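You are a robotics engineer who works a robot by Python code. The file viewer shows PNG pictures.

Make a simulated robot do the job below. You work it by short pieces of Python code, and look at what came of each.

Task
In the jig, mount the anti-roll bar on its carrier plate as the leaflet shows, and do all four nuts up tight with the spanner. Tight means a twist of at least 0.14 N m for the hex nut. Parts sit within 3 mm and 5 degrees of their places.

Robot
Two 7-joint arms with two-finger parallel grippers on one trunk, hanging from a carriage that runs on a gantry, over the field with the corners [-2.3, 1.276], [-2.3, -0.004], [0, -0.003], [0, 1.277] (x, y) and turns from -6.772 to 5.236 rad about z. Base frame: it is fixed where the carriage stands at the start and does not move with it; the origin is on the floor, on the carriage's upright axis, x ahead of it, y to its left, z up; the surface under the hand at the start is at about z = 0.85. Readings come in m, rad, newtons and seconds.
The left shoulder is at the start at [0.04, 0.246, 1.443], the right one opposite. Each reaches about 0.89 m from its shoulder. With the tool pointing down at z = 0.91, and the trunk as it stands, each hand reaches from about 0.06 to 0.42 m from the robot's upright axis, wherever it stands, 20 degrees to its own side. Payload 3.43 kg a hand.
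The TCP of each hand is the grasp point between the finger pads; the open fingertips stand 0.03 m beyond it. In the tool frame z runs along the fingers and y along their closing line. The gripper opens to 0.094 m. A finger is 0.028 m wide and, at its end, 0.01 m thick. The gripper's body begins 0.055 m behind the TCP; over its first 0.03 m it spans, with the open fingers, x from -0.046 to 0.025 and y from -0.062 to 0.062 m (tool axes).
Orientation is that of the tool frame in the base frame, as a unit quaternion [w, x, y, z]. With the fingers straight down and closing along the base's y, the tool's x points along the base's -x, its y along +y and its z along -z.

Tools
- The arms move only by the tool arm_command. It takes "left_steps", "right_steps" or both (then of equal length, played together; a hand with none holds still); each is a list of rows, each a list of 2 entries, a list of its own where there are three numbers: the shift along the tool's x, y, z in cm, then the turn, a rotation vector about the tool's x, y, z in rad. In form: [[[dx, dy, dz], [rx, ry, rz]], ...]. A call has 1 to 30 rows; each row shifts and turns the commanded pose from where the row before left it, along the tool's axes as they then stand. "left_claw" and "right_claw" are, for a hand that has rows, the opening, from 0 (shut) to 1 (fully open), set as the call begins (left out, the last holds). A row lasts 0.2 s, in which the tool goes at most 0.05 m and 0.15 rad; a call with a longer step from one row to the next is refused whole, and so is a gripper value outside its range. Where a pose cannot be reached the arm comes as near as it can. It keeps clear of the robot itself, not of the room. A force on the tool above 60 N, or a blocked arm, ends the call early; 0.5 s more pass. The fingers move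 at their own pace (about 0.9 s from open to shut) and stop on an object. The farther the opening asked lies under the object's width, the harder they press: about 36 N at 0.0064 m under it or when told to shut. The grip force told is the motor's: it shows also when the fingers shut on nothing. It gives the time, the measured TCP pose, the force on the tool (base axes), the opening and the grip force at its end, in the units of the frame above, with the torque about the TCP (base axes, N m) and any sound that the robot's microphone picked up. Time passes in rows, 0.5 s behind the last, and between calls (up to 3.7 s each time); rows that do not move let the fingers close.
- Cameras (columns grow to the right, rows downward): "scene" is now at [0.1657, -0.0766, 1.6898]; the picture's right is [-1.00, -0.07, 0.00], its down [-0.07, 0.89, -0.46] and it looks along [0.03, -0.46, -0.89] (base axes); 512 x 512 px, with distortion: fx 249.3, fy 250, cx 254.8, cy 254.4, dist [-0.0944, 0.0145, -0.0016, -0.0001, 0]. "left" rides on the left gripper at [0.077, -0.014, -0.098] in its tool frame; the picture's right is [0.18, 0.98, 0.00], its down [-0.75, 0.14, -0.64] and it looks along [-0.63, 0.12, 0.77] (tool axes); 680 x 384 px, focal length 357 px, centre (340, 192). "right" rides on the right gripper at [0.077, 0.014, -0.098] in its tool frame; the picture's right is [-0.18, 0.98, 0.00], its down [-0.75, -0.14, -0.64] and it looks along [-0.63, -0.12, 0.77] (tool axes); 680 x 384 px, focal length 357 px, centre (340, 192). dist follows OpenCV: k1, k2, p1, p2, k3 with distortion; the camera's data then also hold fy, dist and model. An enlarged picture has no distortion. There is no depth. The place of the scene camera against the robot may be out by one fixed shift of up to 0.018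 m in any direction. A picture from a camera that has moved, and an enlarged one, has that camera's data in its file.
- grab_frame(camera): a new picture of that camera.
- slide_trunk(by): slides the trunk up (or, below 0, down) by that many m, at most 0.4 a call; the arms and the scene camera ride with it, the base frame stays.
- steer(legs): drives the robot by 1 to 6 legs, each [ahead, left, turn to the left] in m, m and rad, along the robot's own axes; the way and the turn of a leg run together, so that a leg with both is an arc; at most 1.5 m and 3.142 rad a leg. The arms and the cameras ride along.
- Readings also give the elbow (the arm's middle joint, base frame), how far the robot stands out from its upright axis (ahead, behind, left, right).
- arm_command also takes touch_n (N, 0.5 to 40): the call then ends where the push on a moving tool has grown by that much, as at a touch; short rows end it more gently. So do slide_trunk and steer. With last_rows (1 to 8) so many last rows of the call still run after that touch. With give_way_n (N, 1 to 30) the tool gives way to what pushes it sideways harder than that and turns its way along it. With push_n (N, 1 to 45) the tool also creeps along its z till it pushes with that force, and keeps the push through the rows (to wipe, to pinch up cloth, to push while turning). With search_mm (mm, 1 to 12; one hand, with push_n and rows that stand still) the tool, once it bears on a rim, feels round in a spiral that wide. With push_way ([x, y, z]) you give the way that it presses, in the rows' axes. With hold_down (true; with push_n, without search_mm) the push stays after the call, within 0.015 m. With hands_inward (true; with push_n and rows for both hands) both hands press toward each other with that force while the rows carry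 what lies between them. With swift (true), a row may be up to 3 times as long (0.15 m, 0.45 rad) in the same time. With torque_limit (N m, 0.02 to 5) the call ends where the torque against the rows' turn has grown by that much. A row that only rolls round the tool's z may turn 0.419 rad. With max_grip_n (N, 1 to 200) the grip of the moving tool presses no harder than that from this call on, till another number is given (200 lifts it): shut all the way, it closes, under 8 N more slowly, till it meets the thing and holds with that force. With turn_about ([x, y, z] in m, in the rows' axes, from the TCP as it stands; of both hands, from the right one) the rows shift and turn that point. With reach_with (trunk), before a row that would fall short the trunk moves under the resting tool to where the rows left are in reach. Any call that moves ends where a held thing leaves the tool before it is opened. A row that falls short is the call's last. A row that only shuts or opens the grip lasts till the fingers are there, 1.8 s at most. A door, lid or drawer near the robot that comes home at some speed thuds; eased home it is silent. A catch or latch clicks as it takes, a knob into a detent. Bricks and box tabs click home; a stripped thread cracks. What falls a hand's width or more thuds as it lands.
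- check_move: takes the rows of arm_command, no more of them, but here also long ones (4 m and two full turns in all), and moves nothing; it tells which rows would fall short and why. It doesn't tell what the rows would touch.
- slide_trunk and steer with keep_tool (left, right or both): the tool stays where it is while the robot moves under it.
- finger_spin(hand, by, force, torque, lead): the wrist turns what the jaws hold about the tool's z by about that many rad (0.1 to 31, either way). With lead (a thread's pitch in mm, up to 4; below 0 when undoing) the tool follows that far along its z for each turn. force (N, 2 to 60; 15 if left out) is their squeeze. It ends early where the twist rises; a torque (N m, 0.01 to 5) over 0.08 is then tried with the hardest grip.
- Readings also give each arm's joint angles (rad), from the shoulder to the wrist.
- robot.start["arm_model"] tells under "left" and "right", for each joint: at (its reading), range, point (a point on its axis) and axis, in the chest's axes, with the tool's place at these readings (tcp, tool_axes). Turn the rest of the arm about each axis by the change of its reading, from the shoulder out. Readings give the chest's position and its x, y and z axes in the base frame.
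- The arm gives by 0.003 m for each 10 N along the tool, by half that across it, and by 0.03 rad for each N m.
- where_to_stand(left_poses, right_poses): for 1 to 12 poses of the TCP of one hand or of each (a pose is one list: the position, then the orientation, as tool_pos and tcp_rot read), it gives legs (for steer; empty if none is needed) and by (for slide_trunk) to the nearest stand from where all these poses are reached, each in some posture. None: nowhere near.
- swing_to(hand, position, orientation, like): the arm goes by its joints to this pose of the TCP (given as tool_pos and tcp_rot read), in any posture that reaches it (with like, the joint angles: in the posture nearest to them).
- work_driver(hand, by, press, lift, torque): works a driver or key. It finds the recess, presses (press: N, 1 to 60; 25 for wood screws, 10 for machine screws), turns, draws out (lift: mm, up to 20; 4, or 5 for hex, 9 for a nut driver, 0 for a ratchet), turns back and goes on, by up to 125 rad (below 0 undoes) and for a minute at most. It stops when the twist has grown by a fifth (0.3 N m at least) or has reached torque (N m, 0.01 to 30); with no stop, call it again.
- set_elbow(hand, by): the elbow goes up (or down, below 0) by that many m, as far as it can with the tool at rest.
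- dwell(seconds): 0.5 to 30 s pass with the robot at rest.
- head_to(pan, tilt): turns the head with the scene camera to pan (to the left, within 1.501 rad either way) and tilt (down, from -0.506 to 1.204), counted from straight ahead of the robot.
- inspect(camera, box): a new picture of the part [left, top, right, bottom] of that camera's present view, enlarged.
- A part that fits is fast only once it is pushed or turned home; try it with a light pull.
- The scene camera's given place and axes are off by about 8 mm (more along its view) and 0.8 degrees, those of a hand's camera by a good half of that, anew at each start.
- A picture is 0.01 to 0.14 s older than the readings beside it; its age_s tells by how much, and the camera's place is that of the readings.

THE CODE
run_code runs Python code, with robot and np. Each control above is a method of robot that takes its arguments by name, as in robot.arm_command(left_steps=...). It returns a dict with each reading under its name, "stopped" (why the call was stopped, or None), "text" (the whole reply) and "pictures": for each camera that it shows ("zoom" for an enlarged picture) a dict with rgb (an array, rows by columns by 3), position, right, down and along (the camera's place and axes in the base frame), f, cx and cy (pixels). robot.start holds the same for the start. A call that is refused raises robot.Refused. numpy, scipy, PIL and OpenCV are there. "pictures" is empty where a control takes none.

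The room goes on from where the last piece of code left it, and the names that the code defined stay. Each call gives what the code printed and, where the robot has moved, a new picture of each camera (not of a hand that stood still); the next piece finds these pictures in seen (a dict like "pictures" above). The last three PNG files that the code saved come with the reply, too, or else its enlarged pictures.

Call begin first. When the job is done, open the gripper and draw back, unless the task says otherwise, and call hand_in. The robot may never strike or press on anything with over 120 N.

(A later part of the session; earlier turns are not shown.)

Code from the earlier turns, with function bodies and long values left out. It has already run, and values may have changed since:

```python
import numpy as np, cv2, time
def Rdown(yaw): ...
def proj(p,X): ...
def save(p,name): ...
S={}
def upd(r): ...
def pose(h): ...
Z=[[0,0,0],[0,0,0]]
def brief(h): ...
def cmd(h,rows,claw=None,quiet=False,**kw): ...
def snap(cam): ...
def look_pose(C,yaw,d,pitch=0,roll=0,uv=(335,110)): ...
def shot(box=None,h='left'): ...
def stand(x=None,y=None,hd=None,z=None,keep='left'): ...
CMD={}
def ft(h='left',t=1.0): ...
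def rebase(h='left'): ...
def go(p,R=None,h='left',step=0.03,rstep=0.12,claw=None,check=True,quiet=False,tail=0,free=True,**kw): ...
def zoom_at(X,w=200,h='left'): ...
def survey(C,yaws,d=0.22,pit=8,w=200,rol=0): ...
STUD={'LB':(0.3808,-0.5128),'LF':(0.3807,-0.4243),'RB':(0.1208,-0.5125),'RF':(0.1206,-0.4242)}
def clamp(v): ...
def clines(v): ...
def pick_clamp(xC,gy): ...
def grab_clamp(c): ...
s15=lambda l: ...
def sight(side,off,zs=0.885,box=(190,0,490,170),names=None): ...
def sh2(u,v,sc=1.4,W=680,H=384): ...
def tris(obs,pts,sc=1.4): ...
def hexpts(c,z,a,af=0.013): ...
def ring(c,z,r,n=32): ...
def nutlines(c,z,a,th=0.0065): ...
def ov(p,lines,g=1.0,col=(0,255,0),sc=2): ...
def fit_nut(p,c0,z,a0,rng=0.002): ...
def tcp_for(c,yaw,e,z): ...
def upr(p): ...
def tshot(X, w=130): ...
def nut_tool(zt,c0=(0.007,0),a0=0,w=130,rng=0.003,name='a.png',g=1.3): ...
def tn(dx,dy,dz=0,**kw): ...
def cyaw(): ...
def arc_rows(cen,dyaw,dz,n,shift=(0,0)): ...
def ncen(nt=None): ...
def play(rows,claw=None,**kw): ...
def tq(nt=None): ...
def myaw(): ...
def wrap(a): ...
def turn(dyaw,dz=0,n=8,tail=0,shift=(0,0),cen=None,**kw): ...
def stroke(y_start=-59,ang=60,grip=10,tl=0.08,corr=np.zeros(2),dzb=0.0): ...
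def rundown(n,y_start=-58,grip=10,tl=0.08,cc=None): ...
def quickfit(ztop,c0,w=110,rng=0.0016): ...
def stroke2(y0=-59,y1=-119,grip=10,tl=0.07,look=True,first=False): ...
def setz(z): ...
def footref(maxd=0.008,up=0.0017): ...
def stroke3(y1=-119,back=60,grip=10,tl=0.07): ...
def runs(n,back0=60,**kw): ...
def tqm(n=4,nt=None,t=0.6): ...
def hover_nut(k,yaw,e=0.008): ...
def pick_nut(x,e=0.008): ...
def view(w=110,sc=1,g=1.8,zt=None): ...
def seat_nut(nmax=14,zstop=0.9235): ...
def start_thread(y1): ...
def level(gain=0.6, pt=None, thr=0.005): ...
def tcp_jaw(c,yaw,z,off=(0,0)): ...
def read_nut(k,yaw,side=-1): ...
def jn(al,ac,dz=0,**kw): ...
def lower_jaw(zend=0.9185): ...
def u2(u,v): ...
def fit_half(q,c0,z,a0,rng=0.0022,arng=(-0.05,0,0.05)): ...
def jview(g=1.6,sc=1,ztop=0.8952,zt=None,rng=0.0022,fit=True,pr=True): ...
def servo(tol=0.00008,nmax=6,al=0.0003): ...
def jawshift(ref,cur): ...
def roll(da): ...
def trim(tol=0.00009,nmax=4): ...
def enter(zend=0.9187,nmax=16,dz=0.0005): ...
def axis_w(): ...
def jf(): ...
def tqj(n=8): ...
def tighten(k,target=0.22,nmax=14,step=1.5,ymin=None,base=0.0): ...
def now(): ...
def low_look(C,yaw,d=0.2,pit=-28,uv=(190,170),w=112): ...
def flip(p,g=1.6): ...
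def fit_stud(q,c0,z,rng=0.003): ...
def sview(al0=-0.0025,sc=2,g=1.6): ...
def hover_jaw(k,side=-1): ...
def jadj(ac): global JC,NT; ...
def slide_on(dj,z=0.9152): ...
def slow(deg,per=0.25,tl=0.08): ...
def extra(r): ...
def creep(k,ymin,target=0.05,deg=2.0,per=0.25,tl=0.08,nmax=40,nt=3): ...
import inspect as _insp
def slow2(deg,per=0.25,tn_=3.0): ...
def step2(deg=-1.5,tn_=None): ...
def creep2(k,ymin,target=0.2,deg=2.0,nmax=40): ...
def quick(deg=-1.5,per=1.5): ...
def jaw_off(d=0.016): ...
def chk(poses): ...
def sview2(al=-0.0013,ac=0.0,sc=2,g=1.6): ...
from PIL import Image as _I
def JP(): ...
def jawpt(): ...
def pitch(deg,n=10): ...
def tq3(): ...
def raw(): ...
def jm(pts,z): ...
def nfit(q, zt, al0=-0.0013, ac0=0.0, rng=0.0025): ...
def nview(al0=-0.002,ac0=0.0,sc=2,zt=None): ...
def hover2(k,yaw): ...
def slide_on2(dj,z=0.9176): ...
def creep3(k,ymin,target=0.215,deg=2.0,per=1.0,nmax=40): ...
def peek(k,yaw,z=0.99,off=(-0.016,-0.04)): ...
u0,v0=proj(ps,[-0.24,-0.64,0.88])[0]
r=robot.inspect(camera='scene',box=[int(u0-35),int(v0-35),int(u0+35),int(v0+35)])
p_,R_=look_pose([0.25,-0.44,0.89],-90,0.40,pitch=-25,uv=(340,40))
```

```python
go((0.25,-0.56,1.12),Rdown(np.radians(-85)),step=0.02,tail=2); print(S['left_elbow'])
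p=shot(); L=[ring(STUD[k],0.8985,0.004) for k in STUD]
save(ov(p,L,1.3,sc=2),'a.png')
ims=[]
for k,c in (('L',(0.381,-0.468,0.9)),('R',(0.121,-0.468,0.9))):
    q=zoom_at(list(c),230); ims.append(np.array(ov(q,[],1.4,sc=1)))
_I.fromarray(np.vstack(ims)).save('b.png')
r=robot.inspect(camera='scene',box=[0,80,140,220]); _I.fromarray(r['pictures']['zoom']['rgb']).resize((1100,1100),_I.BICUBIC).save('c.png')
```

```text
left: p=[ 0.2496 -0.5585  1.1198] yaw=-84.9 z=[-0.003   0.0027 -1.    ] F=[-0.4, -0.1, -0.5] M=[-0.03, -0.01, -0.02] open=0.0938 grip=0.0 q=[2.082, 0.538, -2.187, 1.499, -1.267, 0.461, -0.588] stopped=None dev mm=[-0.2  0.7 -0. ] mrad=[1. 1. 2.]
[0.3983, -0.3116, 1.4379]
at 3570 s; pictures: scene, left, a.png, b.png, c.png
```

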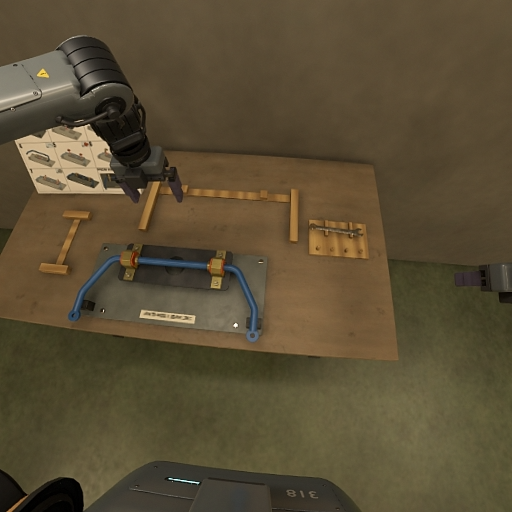

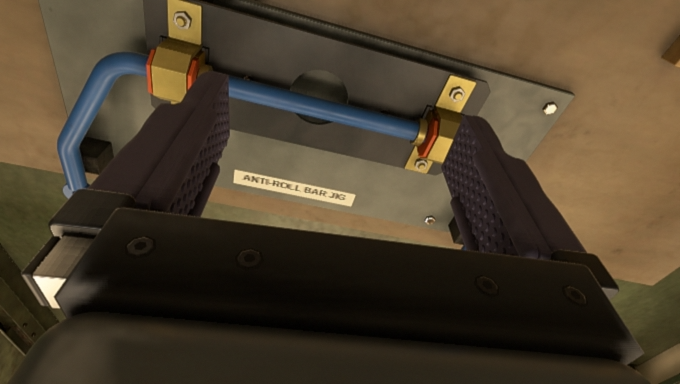

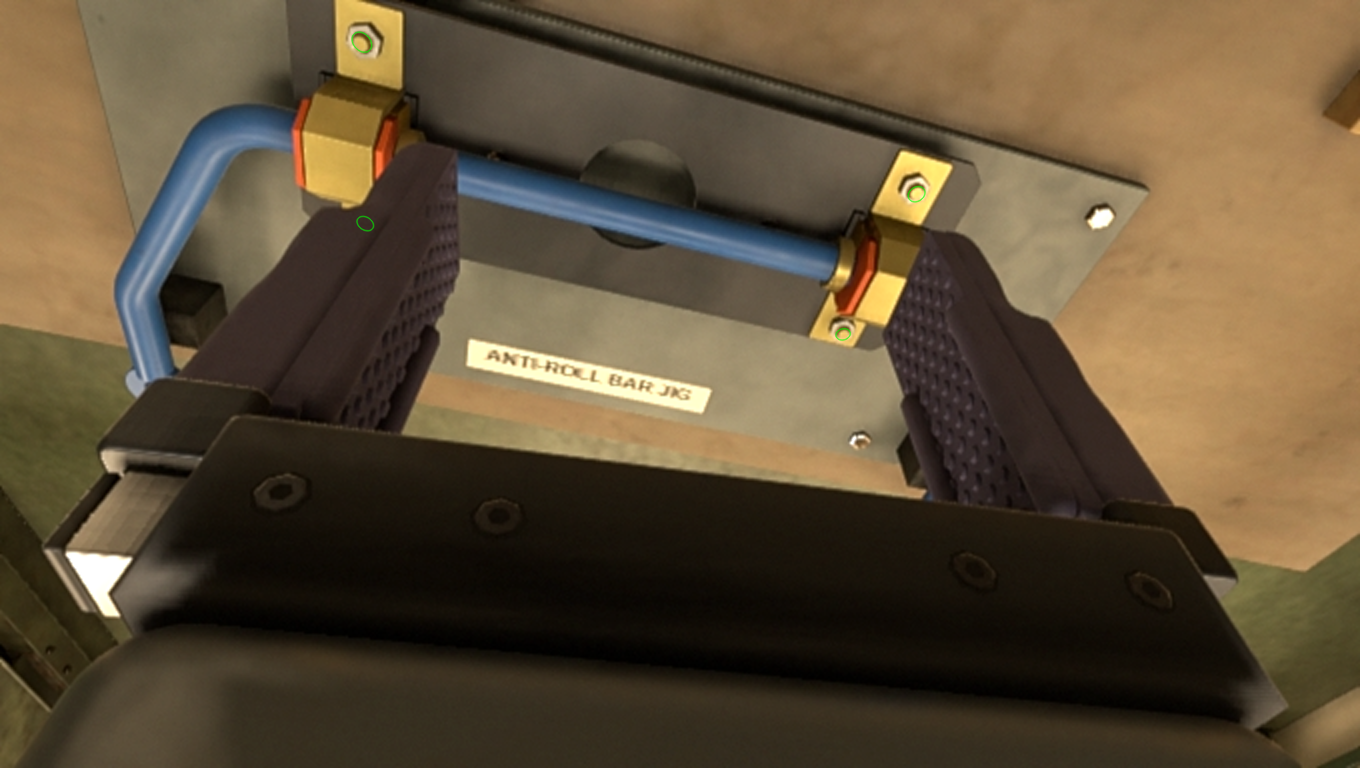

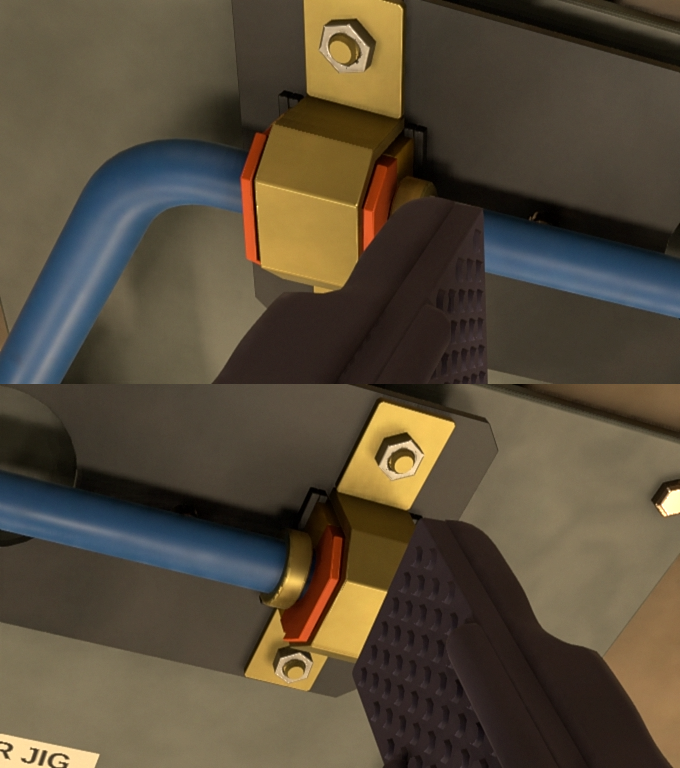

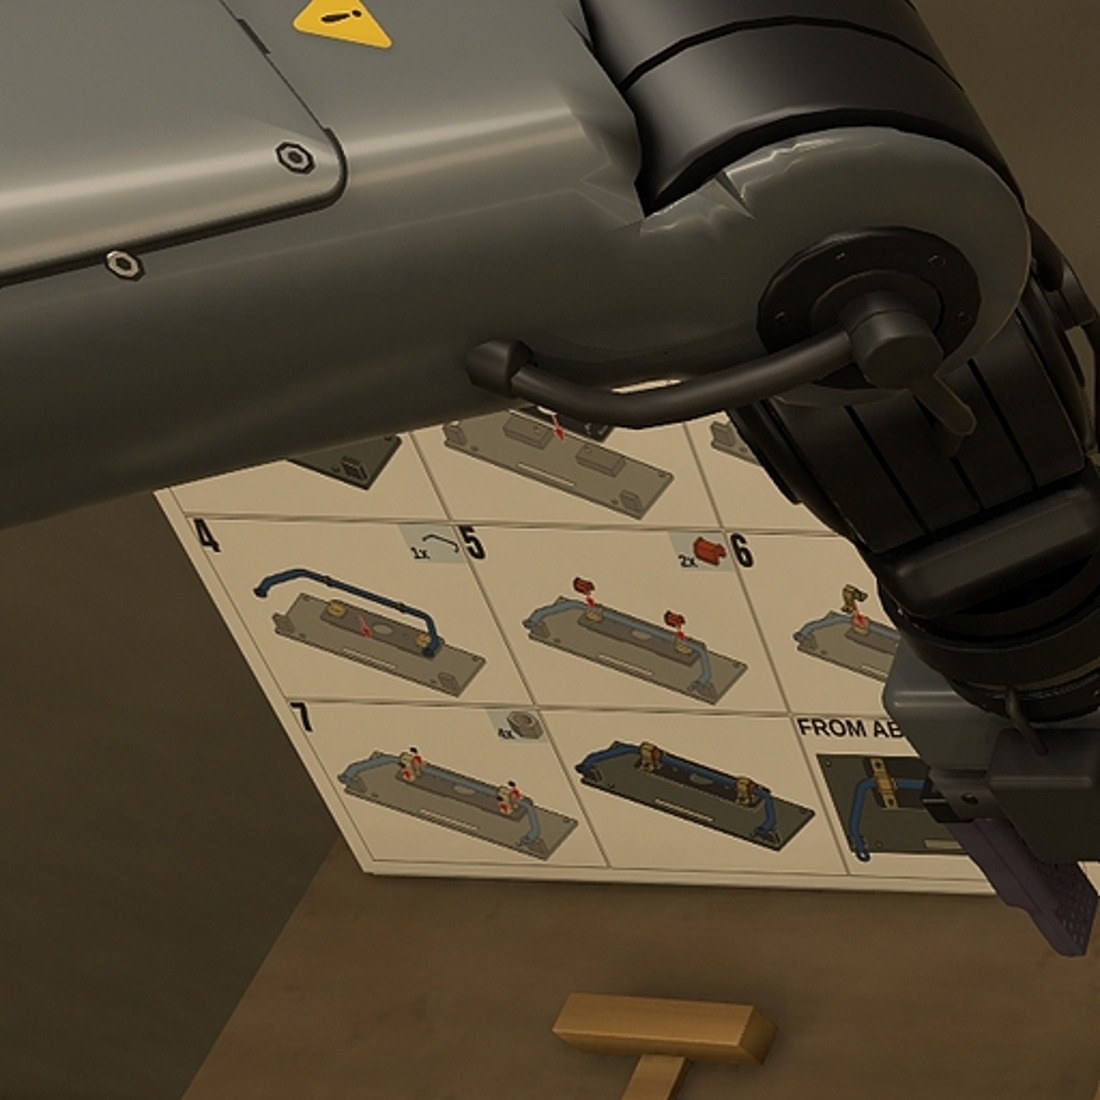

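```python
go((0.30,-0.38,1.12),Rdown(np.radians(-90)),step=0.02,quiet=True)
r=upd(robot.steer(legs=[[-0.18,0,0]])); print(extra(r),r['stopped']); ft(t=1.5)
cmd('right',[Z]*4,claw=1.0,quiet=True)
print(brief('left')); print(brief('right'))
ps=snap('scene'); u0,v0=proj(ps,[0.25,-0.45,0.89])[0]; u1,v1=proj(ps,[0.62,-0.78,0.95])[0]; print(u0,v0,u1,v1)
r=robot.inspect(camera='scene',box=[int(u0-105),int(v0-105),int(u0+105),int(v0+105)]); _I.fromarray(r['pictures']['zoom']['rgb']).resize((1100,1100),_I.BICUBIC).save('a.png')
l=max(0,int(u1-65)); r=robot.inspect(camera='scene',box=[l,int(v1-70),l+130,int(v1+60)]); _I.fromarray(r['pictures']['zoom']['rgb']).resize((1100,1100),_I.BICUBIC).save('b.png')
print(r['text'][-200:]); print(S['text'][-120:])
```

```text
None
left: p=[ 0.2994 -0.2     1.1215] yaw=-90.0 z=[-0.0014 -0.0014 -1.    ] F=[0.3, 0.4, 0.9] M=[-0.02, -0.03, 0.05] open=0.0938 grip=0.1 q=[2.279, 1.025, -2.161, 2.234, -1.382, 0.293, -0.442] stopped=None
right: p=[-0.4537 -0.2319  1.1006] yaw=-84.7 z=[ 0.0302 -0.2872 -0.9574] F=[0.6, 0.8, -1.2] M=[0.01, 0.01, 0.01] open=0.0938 grip=0.0 q=[1.908, 1.531, -1.754, 2.072, -1.435, -0.04, -1.122] stopped=None
190.91241319345986 217.55818290654955 110.21152855922426 125.9415920058882
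3.28 times; it has an f, cx and cy of its own
001, -1.0, 0.0], [1.0, 0.001, 0.0], [0.0, 0.0, 1.0]]
head pan, tilt: [0.099, 1.148]
stops so far: 3, the hardest at 84 N
at 3577 s; pictures: scene, right, left, a.png, b.png
```

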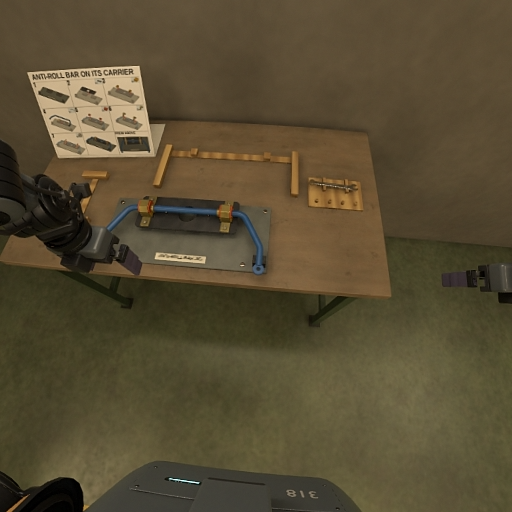

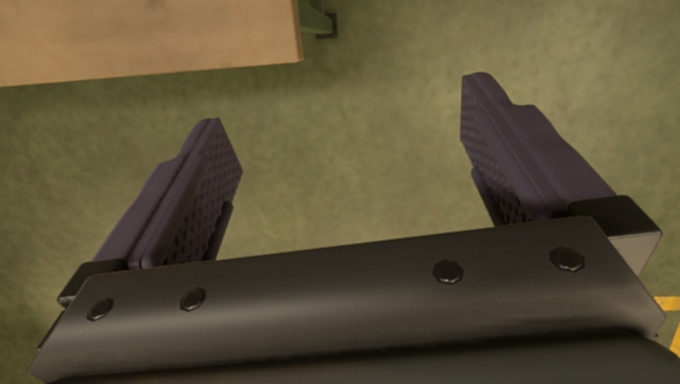

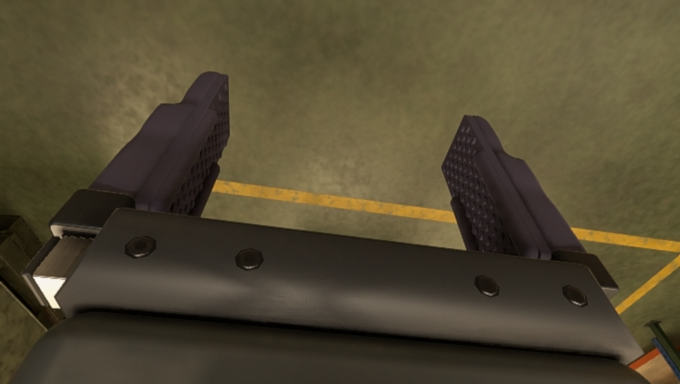

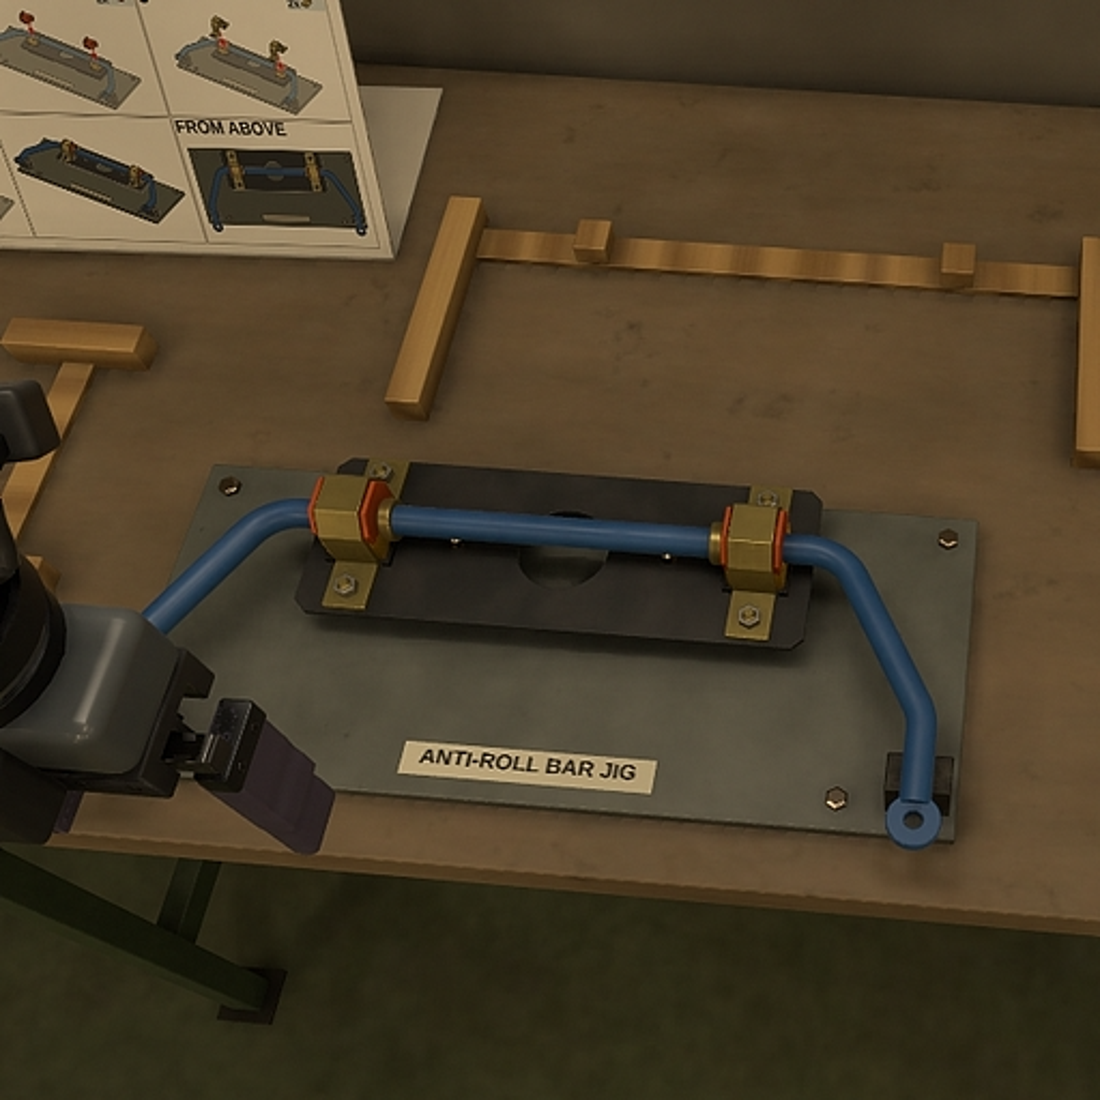

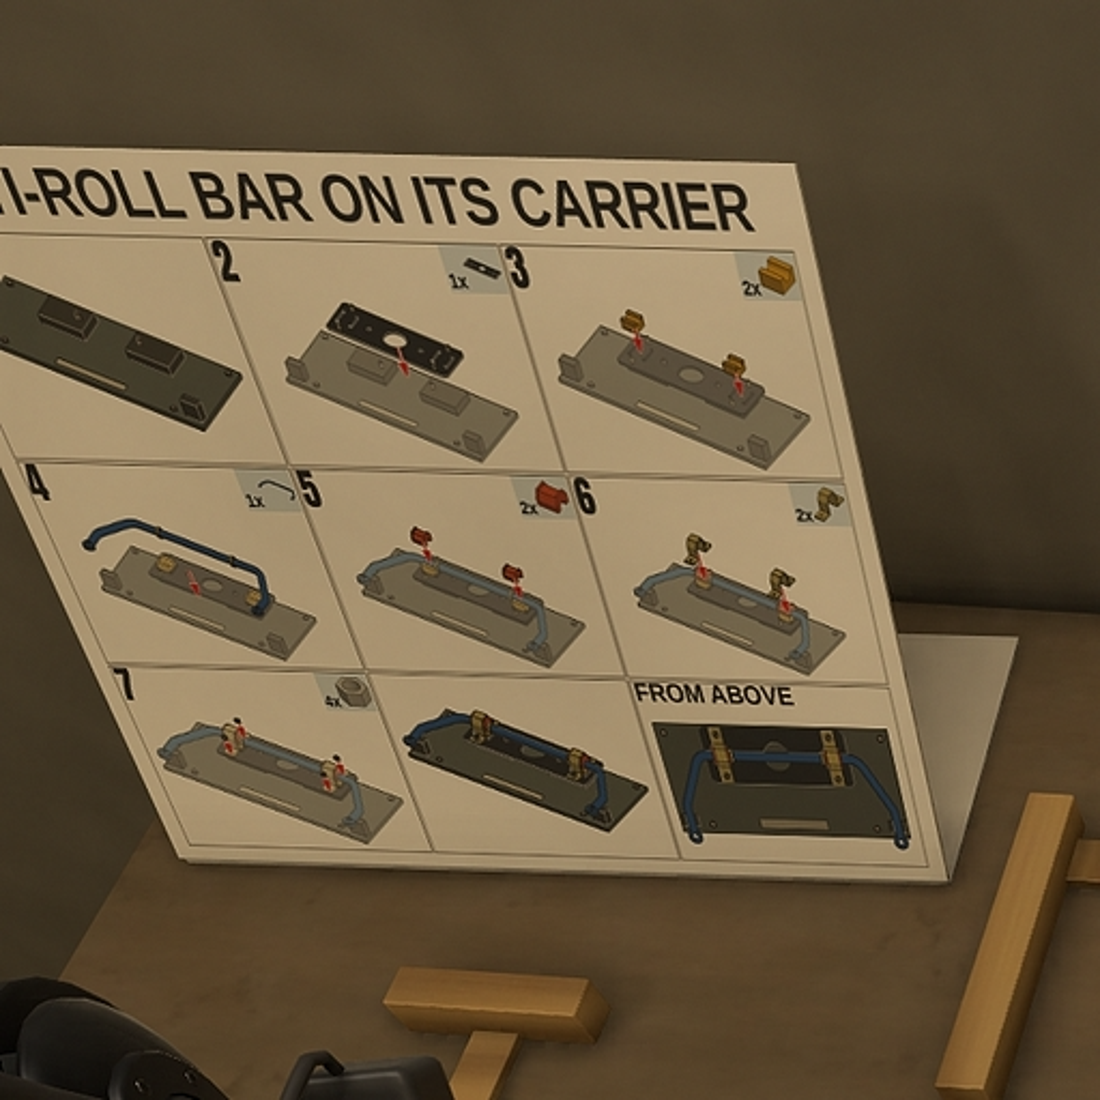

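Request:
hand_in()

```text
Handed in.
```

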